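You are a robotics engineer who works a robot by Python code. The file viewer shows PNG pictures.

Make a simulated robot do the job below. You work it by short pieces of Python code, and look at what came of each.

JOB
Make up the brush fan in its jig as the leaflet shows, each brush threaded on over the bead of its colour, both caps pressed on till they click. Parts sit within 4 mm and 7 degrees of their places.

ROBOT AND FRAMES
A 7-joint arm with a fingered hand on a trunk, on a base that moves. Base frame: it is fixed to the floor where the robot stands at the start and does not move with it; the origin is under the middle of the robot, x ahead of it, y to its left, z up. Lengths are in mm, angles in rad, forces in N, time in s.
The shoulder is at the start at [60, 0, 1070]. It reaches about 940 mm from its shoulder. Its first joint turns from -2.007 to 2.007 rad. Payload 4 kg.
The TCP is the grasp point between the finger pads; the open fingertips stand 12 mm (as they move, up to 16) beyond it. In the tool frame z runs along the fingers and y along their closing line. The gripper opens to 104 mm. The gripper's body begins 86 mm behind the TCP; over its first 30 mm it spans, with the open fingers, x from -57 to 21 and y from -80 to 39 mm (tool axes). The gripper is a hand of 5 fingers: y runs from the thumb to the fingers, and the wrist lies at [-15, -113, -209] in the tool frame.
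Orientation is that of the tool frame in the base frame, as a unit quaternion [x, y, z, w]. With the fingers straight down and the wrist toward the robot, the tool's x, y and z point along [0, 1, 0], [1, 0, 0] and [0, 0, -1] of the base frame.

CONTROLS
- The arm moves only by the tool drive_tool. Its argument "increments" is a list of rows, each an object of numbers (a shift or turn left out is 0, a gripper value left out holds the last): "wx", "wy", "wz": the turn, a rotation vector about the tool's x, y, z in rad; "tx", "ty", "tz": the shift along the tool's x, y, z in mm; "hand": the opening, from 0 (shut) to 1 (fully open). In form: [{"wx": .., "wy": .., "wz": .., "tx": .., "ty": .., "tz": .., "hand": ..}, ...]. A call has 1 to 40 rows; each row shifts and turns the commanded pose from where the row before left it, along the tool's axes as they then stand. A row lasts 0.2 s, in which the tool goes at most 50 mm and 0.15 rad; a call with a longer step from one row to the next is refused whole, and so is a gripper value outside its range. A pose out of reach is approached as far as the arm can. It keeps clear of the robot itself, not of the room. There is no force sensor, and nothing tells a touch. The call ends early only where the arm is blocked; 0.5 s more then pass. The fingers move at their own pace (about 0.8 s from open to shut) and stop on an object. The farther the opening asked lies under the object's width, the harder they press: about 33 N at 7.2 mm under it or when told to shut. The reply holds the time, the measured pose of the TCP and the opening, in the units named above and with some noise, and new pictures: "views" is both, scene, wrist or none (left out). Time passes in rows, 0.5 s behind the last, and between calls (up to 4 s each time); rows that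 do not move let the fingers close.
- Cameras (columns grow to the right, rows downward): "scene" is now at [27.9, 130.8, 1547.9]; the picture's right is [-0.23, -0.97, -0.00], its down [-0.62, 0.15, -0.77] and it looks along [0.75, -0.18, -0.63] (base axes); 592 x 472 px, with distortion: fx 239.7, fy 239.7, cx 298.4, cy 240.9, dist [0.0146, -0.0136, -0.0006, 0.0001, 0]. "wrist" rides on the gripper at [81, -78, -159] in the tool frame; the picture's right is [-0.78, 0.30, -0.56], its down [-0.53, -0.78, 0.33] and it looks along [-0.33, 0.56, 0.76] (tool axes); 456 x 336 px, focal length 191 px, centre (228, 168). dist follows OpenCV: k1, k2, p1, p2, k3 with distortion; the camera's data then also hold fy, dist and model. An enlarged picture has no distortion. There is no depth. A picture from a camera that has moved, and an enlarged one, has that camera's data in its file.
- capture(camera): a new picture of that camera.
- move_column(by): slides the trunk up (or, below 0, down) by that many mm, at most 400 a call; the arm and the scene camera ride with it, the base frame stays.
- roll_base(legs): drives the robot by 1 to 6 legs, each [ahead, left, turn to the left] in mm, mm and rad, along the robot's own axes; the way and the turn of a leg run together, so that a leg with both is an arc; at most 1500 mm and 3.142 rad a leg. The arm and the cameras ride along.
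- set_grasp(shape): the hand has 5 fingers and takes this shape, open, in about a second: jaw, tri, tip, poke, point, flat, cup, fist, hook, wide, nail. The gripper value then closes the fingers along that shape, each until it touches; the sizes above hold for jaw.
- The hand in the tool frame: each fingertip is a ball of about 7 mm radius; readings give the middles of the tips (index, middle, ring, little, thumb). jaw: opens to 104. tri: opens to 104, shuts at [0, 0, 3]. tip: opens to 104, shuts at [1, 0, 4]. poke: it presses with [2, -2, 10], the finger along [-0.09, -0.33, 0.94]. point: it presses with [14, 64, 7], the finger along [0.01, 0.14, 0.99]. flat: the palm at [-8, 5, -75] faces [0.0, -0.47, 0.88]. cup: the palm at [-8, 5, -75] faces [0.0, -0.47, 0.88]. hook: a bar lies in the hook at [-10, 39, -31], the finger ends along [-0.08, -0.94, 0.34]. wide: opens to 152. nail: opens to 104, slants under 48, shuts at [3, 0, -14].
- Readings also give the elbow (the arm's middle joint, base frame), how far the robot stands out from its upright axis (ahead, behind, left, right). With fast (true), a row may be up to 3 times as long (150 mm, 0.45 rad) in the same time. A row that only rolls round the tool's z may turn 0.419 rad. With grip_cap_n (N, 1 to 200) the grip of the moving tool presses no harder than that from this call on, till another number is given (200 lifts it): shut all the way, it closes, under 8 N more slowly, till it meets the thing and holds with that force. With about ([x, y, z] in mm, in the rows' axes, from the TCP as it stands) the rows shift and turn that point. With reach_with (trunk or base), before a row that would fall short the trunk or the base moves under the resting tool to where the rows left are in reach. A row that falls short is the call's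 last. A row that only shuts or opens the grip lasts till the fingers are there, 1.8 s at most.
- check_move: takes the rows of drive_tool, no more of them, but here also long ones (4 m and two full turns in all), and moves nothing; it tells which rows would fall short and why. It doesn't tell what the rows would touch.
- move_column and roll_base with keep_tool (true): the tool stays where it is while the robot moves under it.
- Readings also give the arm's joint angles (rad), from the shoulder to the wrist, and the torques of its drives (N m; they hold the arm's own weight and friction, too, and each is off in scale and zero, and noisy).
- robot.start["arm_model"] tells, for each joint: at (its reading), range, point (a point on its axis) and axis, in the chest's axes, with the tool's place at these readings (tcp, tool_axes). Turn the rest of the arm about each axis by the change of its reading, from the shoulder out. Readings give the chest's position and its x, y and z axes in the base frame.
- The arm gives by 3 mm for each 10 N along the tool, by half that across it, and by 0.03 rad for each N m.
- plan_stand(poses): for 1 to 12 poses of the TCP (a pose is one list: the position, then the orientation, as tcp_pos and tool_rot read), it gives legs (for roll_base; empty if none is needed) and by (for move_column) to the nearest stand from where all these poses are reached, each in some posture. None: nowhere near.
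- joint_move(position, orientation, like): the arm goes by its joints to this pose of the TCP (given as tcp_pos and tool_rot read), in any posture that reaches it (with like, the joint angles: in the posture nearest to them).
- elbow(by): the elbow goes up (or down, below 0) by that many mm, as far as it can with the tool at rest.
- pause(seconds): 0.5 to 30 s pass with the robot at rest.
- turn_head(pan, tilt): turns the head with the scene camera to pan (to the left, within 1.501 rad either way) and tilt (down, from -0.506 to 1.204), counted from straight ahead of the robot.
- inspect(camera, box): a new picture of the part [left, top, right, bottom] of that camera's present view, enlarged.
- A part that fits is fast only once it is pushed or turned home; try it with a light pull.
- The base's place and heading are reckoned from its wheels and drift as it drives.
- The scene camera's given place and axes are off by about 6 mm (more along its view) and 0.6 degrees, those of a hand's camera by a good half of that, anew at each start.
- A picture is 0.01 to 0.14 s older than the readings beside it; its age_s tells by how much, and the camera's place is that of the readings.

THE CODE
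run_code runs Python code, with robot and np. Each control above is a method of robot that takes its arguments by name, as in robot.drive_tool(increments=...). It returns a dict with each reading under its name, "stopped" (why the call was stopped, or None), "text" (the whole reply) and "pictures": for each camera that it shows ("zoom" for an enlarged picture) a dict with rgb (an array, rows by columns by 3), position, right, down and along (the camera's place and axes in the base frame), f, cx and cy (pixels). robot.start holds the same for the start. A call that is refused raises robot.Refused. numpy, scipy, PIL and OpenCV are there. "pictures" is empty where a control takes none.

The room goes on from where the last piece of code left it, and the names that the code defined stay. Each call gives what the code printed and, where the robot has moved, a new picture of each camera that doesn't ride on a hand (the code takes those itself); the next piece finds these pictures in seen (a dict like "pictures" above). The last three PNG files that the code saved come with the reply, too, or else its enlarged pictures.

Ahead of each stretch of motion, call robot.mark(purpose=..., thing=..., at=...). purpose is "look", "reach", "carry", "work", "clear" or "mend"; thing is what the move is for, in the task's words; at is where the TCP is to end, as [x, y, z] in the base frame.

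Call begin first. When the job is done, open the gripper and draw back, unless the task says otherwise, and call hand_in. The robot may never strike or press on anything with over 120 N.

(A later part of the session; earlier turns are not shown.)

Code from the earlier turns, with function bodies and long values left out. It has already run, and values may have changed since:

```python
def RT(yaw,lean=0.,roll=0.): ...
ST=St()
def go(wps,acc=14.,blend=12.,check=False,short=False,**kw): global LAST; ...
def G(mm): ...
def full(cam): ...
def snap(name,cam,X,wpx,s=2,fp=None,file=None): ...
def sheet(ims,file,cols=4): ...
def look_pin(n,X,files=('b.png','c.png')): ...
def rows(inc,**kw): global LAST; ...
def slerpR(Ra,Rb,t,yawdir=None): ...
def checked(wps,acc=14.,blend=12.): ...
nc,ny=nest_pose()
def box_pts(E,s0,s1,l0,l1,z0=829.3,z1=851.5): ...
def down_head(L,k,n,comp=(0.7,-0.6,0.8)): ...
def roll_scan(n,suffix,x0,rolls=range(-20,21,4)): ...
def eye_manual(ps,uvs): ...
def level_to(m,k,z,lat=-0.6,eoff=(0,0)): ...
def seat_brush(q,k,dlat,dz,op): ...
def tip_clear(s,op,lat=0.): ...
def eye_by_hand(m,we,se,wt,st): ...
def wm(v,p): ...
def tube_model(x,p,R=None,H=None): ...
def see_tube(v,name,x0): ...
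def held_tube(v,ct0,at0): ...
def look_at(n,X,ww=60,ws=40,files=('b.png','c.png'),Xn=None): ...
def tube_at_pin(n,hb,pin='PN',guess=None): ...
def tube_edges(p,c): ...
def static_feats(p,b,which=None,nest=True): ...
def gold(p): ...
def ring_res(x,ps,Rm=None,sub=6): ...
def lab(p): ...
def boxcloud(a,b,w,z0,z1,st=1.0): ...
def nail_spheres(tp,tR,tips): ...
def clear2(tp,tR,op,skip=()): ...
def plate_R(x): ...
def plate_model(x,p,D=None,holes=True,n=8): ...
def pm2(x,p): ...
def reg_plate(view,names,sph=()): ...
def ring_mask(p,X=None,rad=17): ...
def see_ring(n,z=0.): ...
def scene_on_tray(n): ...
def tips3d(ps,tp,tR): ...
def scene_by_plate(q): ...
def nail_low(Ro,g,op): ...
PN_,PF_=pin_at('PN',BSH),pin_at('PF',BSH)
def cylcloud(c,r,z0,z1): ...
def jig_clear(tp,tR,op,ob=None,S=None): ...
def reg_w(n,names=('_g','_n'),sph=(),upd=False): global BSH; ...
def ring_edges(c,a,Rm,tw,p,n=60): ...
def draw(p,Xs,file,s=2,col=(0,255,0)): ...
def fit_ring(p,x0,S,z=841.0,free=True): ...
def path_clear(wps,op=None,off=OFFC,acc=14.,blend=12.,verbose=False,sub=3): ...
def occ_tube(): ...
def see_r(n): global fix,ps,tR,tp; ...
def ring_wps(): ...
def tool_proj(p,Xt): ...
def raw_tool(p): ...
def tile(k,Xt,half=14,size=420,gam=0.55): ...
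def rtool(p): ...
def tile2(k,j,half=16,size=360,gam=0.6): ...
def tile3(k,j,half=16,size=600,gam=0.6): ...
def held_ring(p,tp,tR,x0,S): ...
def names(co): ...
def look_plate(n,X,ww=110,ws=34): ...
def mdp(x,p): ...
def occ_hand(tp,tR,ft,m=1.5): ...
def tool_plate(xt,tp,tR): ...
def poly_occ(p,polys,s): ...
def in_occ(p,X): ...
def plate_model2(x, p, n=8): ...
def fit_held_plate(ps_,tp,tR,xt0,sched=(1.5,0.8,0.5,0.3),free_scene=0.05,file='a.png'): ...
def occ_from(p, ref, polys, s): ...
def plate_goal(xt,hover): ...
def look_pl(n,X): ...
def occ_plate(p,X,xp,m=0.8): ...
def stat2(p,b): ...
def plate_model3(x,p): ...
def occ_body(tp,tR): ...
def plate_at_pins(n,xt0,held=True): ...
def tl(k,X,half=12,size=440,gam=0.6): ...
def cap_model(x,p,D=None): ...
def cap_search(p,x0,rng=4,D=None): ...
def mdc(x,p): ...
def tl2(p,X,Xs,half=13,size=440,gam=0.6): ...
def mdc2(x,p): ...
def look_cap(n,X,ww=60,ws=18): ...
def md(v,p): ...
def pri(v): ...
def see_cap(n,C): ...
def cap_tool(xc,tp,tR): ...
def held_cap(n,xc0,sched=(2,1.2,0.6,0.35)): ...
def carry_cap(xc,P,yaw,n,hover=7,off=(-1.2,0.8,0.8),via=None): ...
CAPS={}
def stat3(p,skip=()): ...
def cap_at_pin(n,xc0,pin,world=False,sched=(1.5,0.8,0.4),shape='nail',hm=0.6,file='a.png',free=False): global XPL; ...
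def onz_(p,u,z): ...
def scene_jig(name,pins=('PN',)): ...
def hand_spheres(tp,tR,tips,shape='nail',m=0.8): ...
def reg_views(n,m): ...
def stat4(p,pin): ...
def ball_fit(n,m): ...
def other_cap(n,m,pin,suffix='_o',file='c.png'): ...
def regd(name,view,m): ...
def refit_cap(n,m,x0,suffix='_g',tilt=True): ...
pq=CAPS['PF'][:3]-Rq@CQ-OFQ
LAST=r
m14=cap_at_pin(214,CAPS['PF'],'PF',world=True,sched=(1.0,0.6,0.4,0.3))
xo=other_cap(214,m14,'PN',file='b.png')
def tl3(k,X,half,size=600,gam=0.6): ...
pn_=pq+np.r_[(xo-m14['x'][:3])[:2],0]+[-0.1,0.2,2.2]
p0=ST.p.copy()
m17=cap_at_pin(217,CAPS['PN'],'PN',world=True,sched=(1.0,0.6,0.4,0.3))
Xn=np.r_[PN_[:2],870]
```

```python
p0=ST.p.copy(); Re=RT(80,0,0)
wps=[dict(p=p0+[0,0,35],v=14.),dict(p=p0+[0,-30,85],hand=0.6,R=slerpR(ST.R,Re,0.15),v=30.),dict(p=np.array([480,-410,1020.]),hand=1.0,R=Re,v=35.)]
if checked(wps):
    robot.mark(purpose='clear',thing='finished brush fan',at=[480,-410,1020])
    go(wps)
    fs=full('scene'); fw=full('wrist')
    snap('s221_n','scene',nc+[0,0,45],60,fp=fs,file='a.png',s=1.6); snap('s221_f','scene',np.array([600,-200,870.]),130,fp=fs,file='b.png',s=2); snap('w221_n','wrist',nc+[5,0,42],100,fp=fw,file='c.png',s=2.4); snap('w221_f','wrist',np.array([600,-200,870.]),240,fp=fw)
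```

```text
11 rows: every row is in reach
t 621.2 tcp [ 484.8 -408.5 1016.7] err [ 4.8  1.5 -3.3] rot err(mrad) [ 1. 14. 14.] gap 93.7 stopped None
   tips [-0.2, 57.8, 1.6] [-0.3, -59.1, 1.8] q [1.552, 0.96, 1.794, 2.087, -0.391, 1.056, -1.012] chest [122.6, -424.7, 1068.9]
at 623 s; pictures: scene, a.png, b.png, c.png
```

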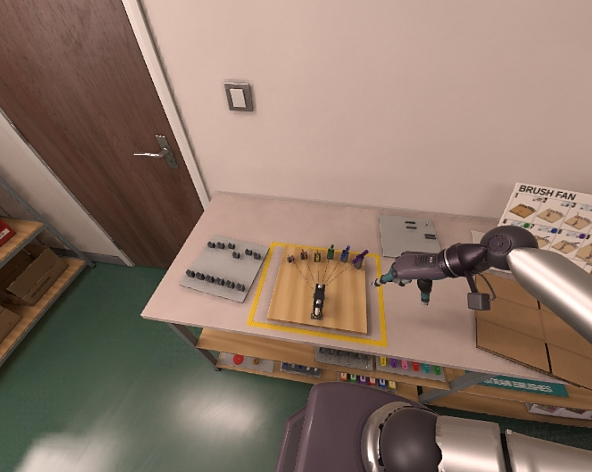

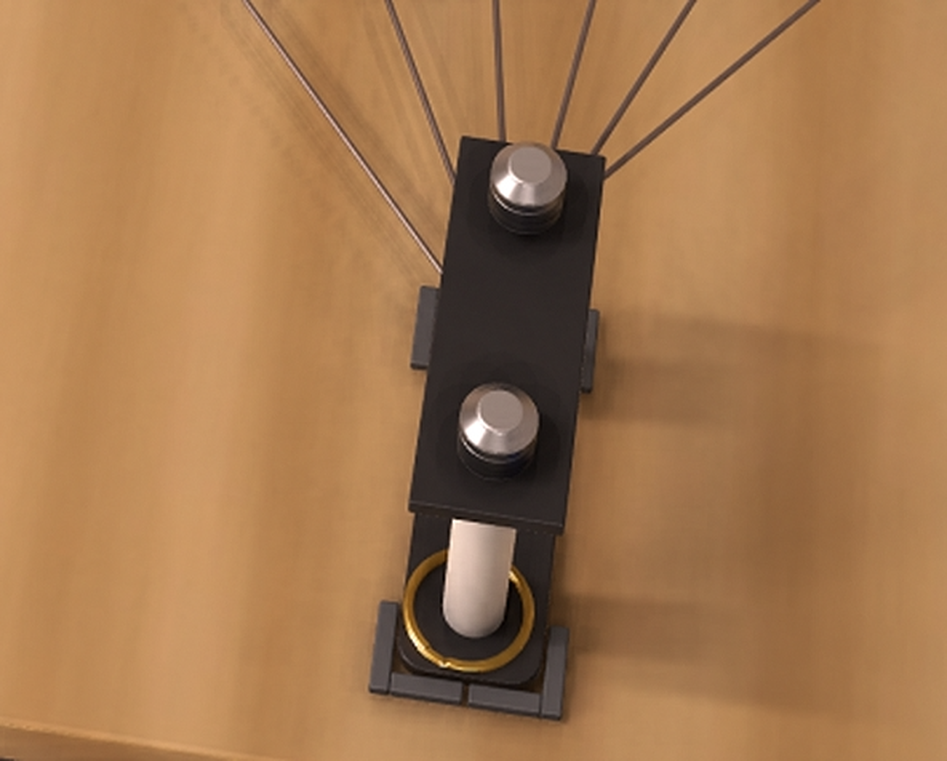

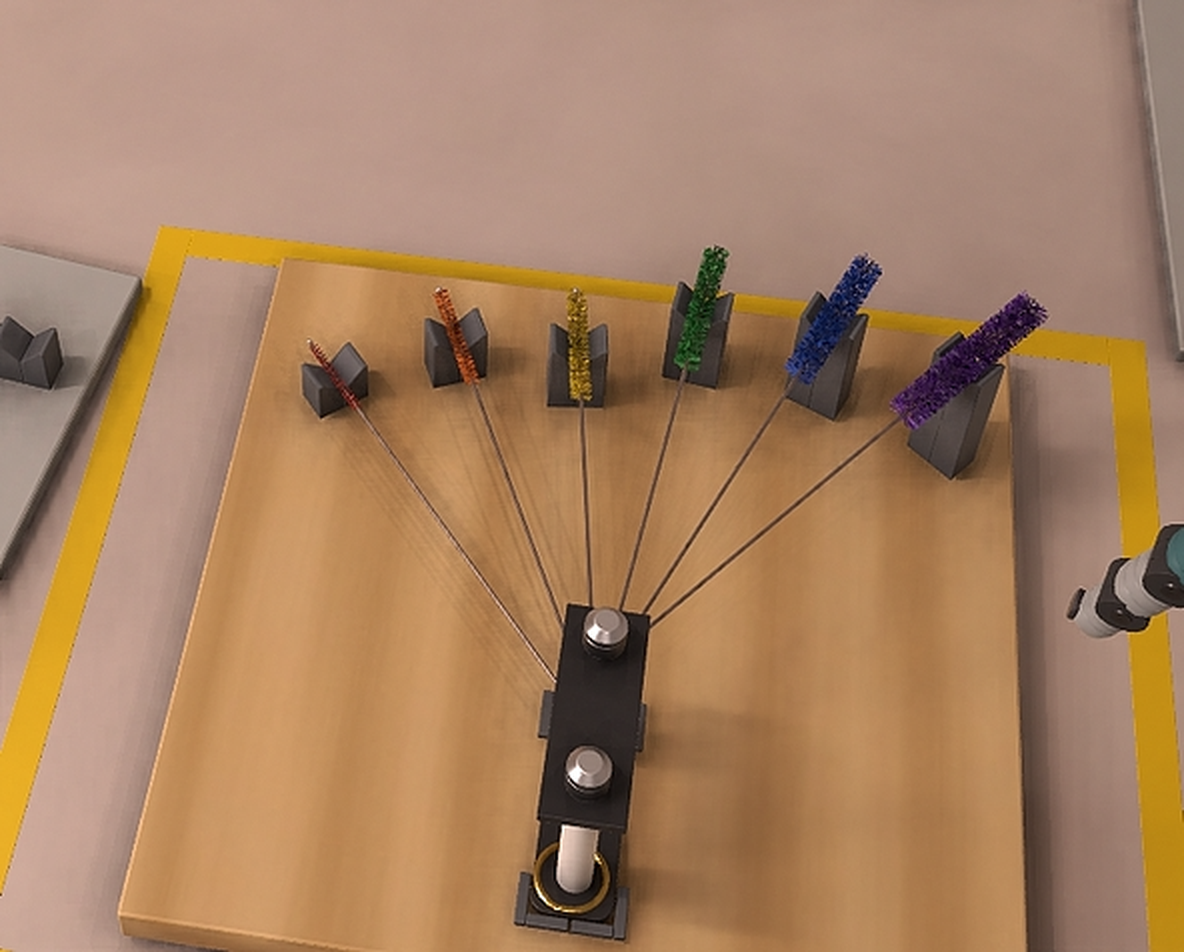

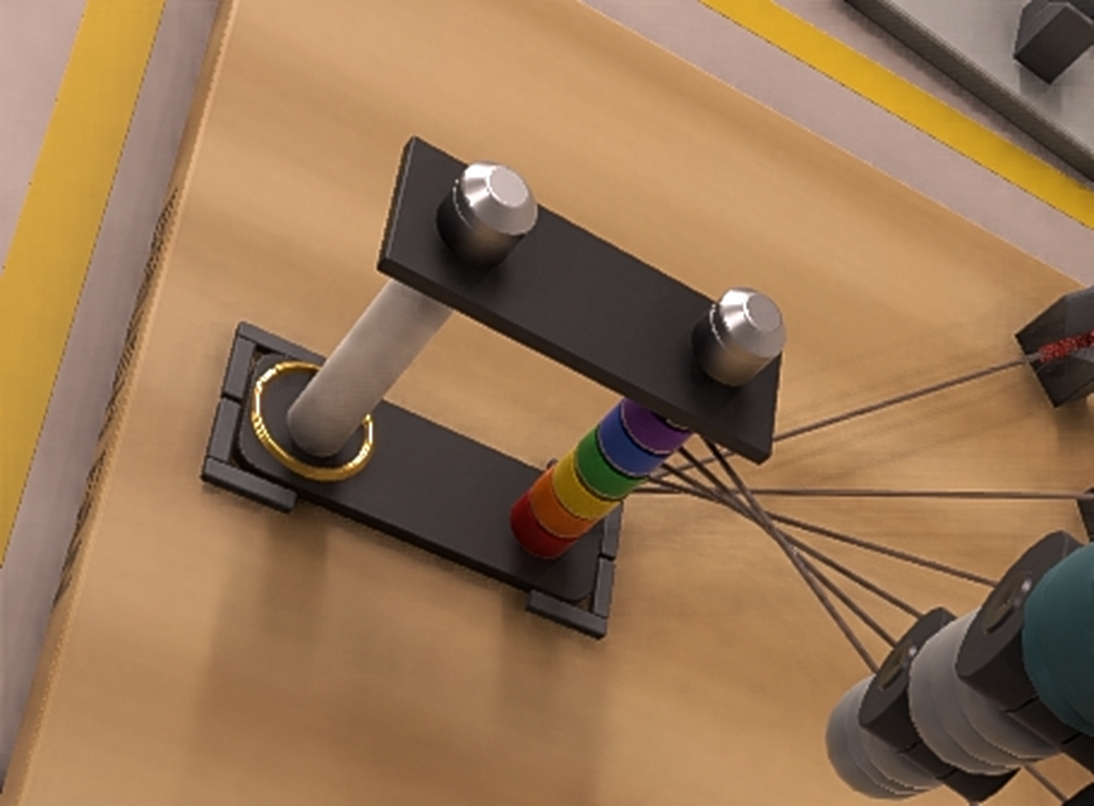

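Request:
hand_in()

```text
Handed in.
```

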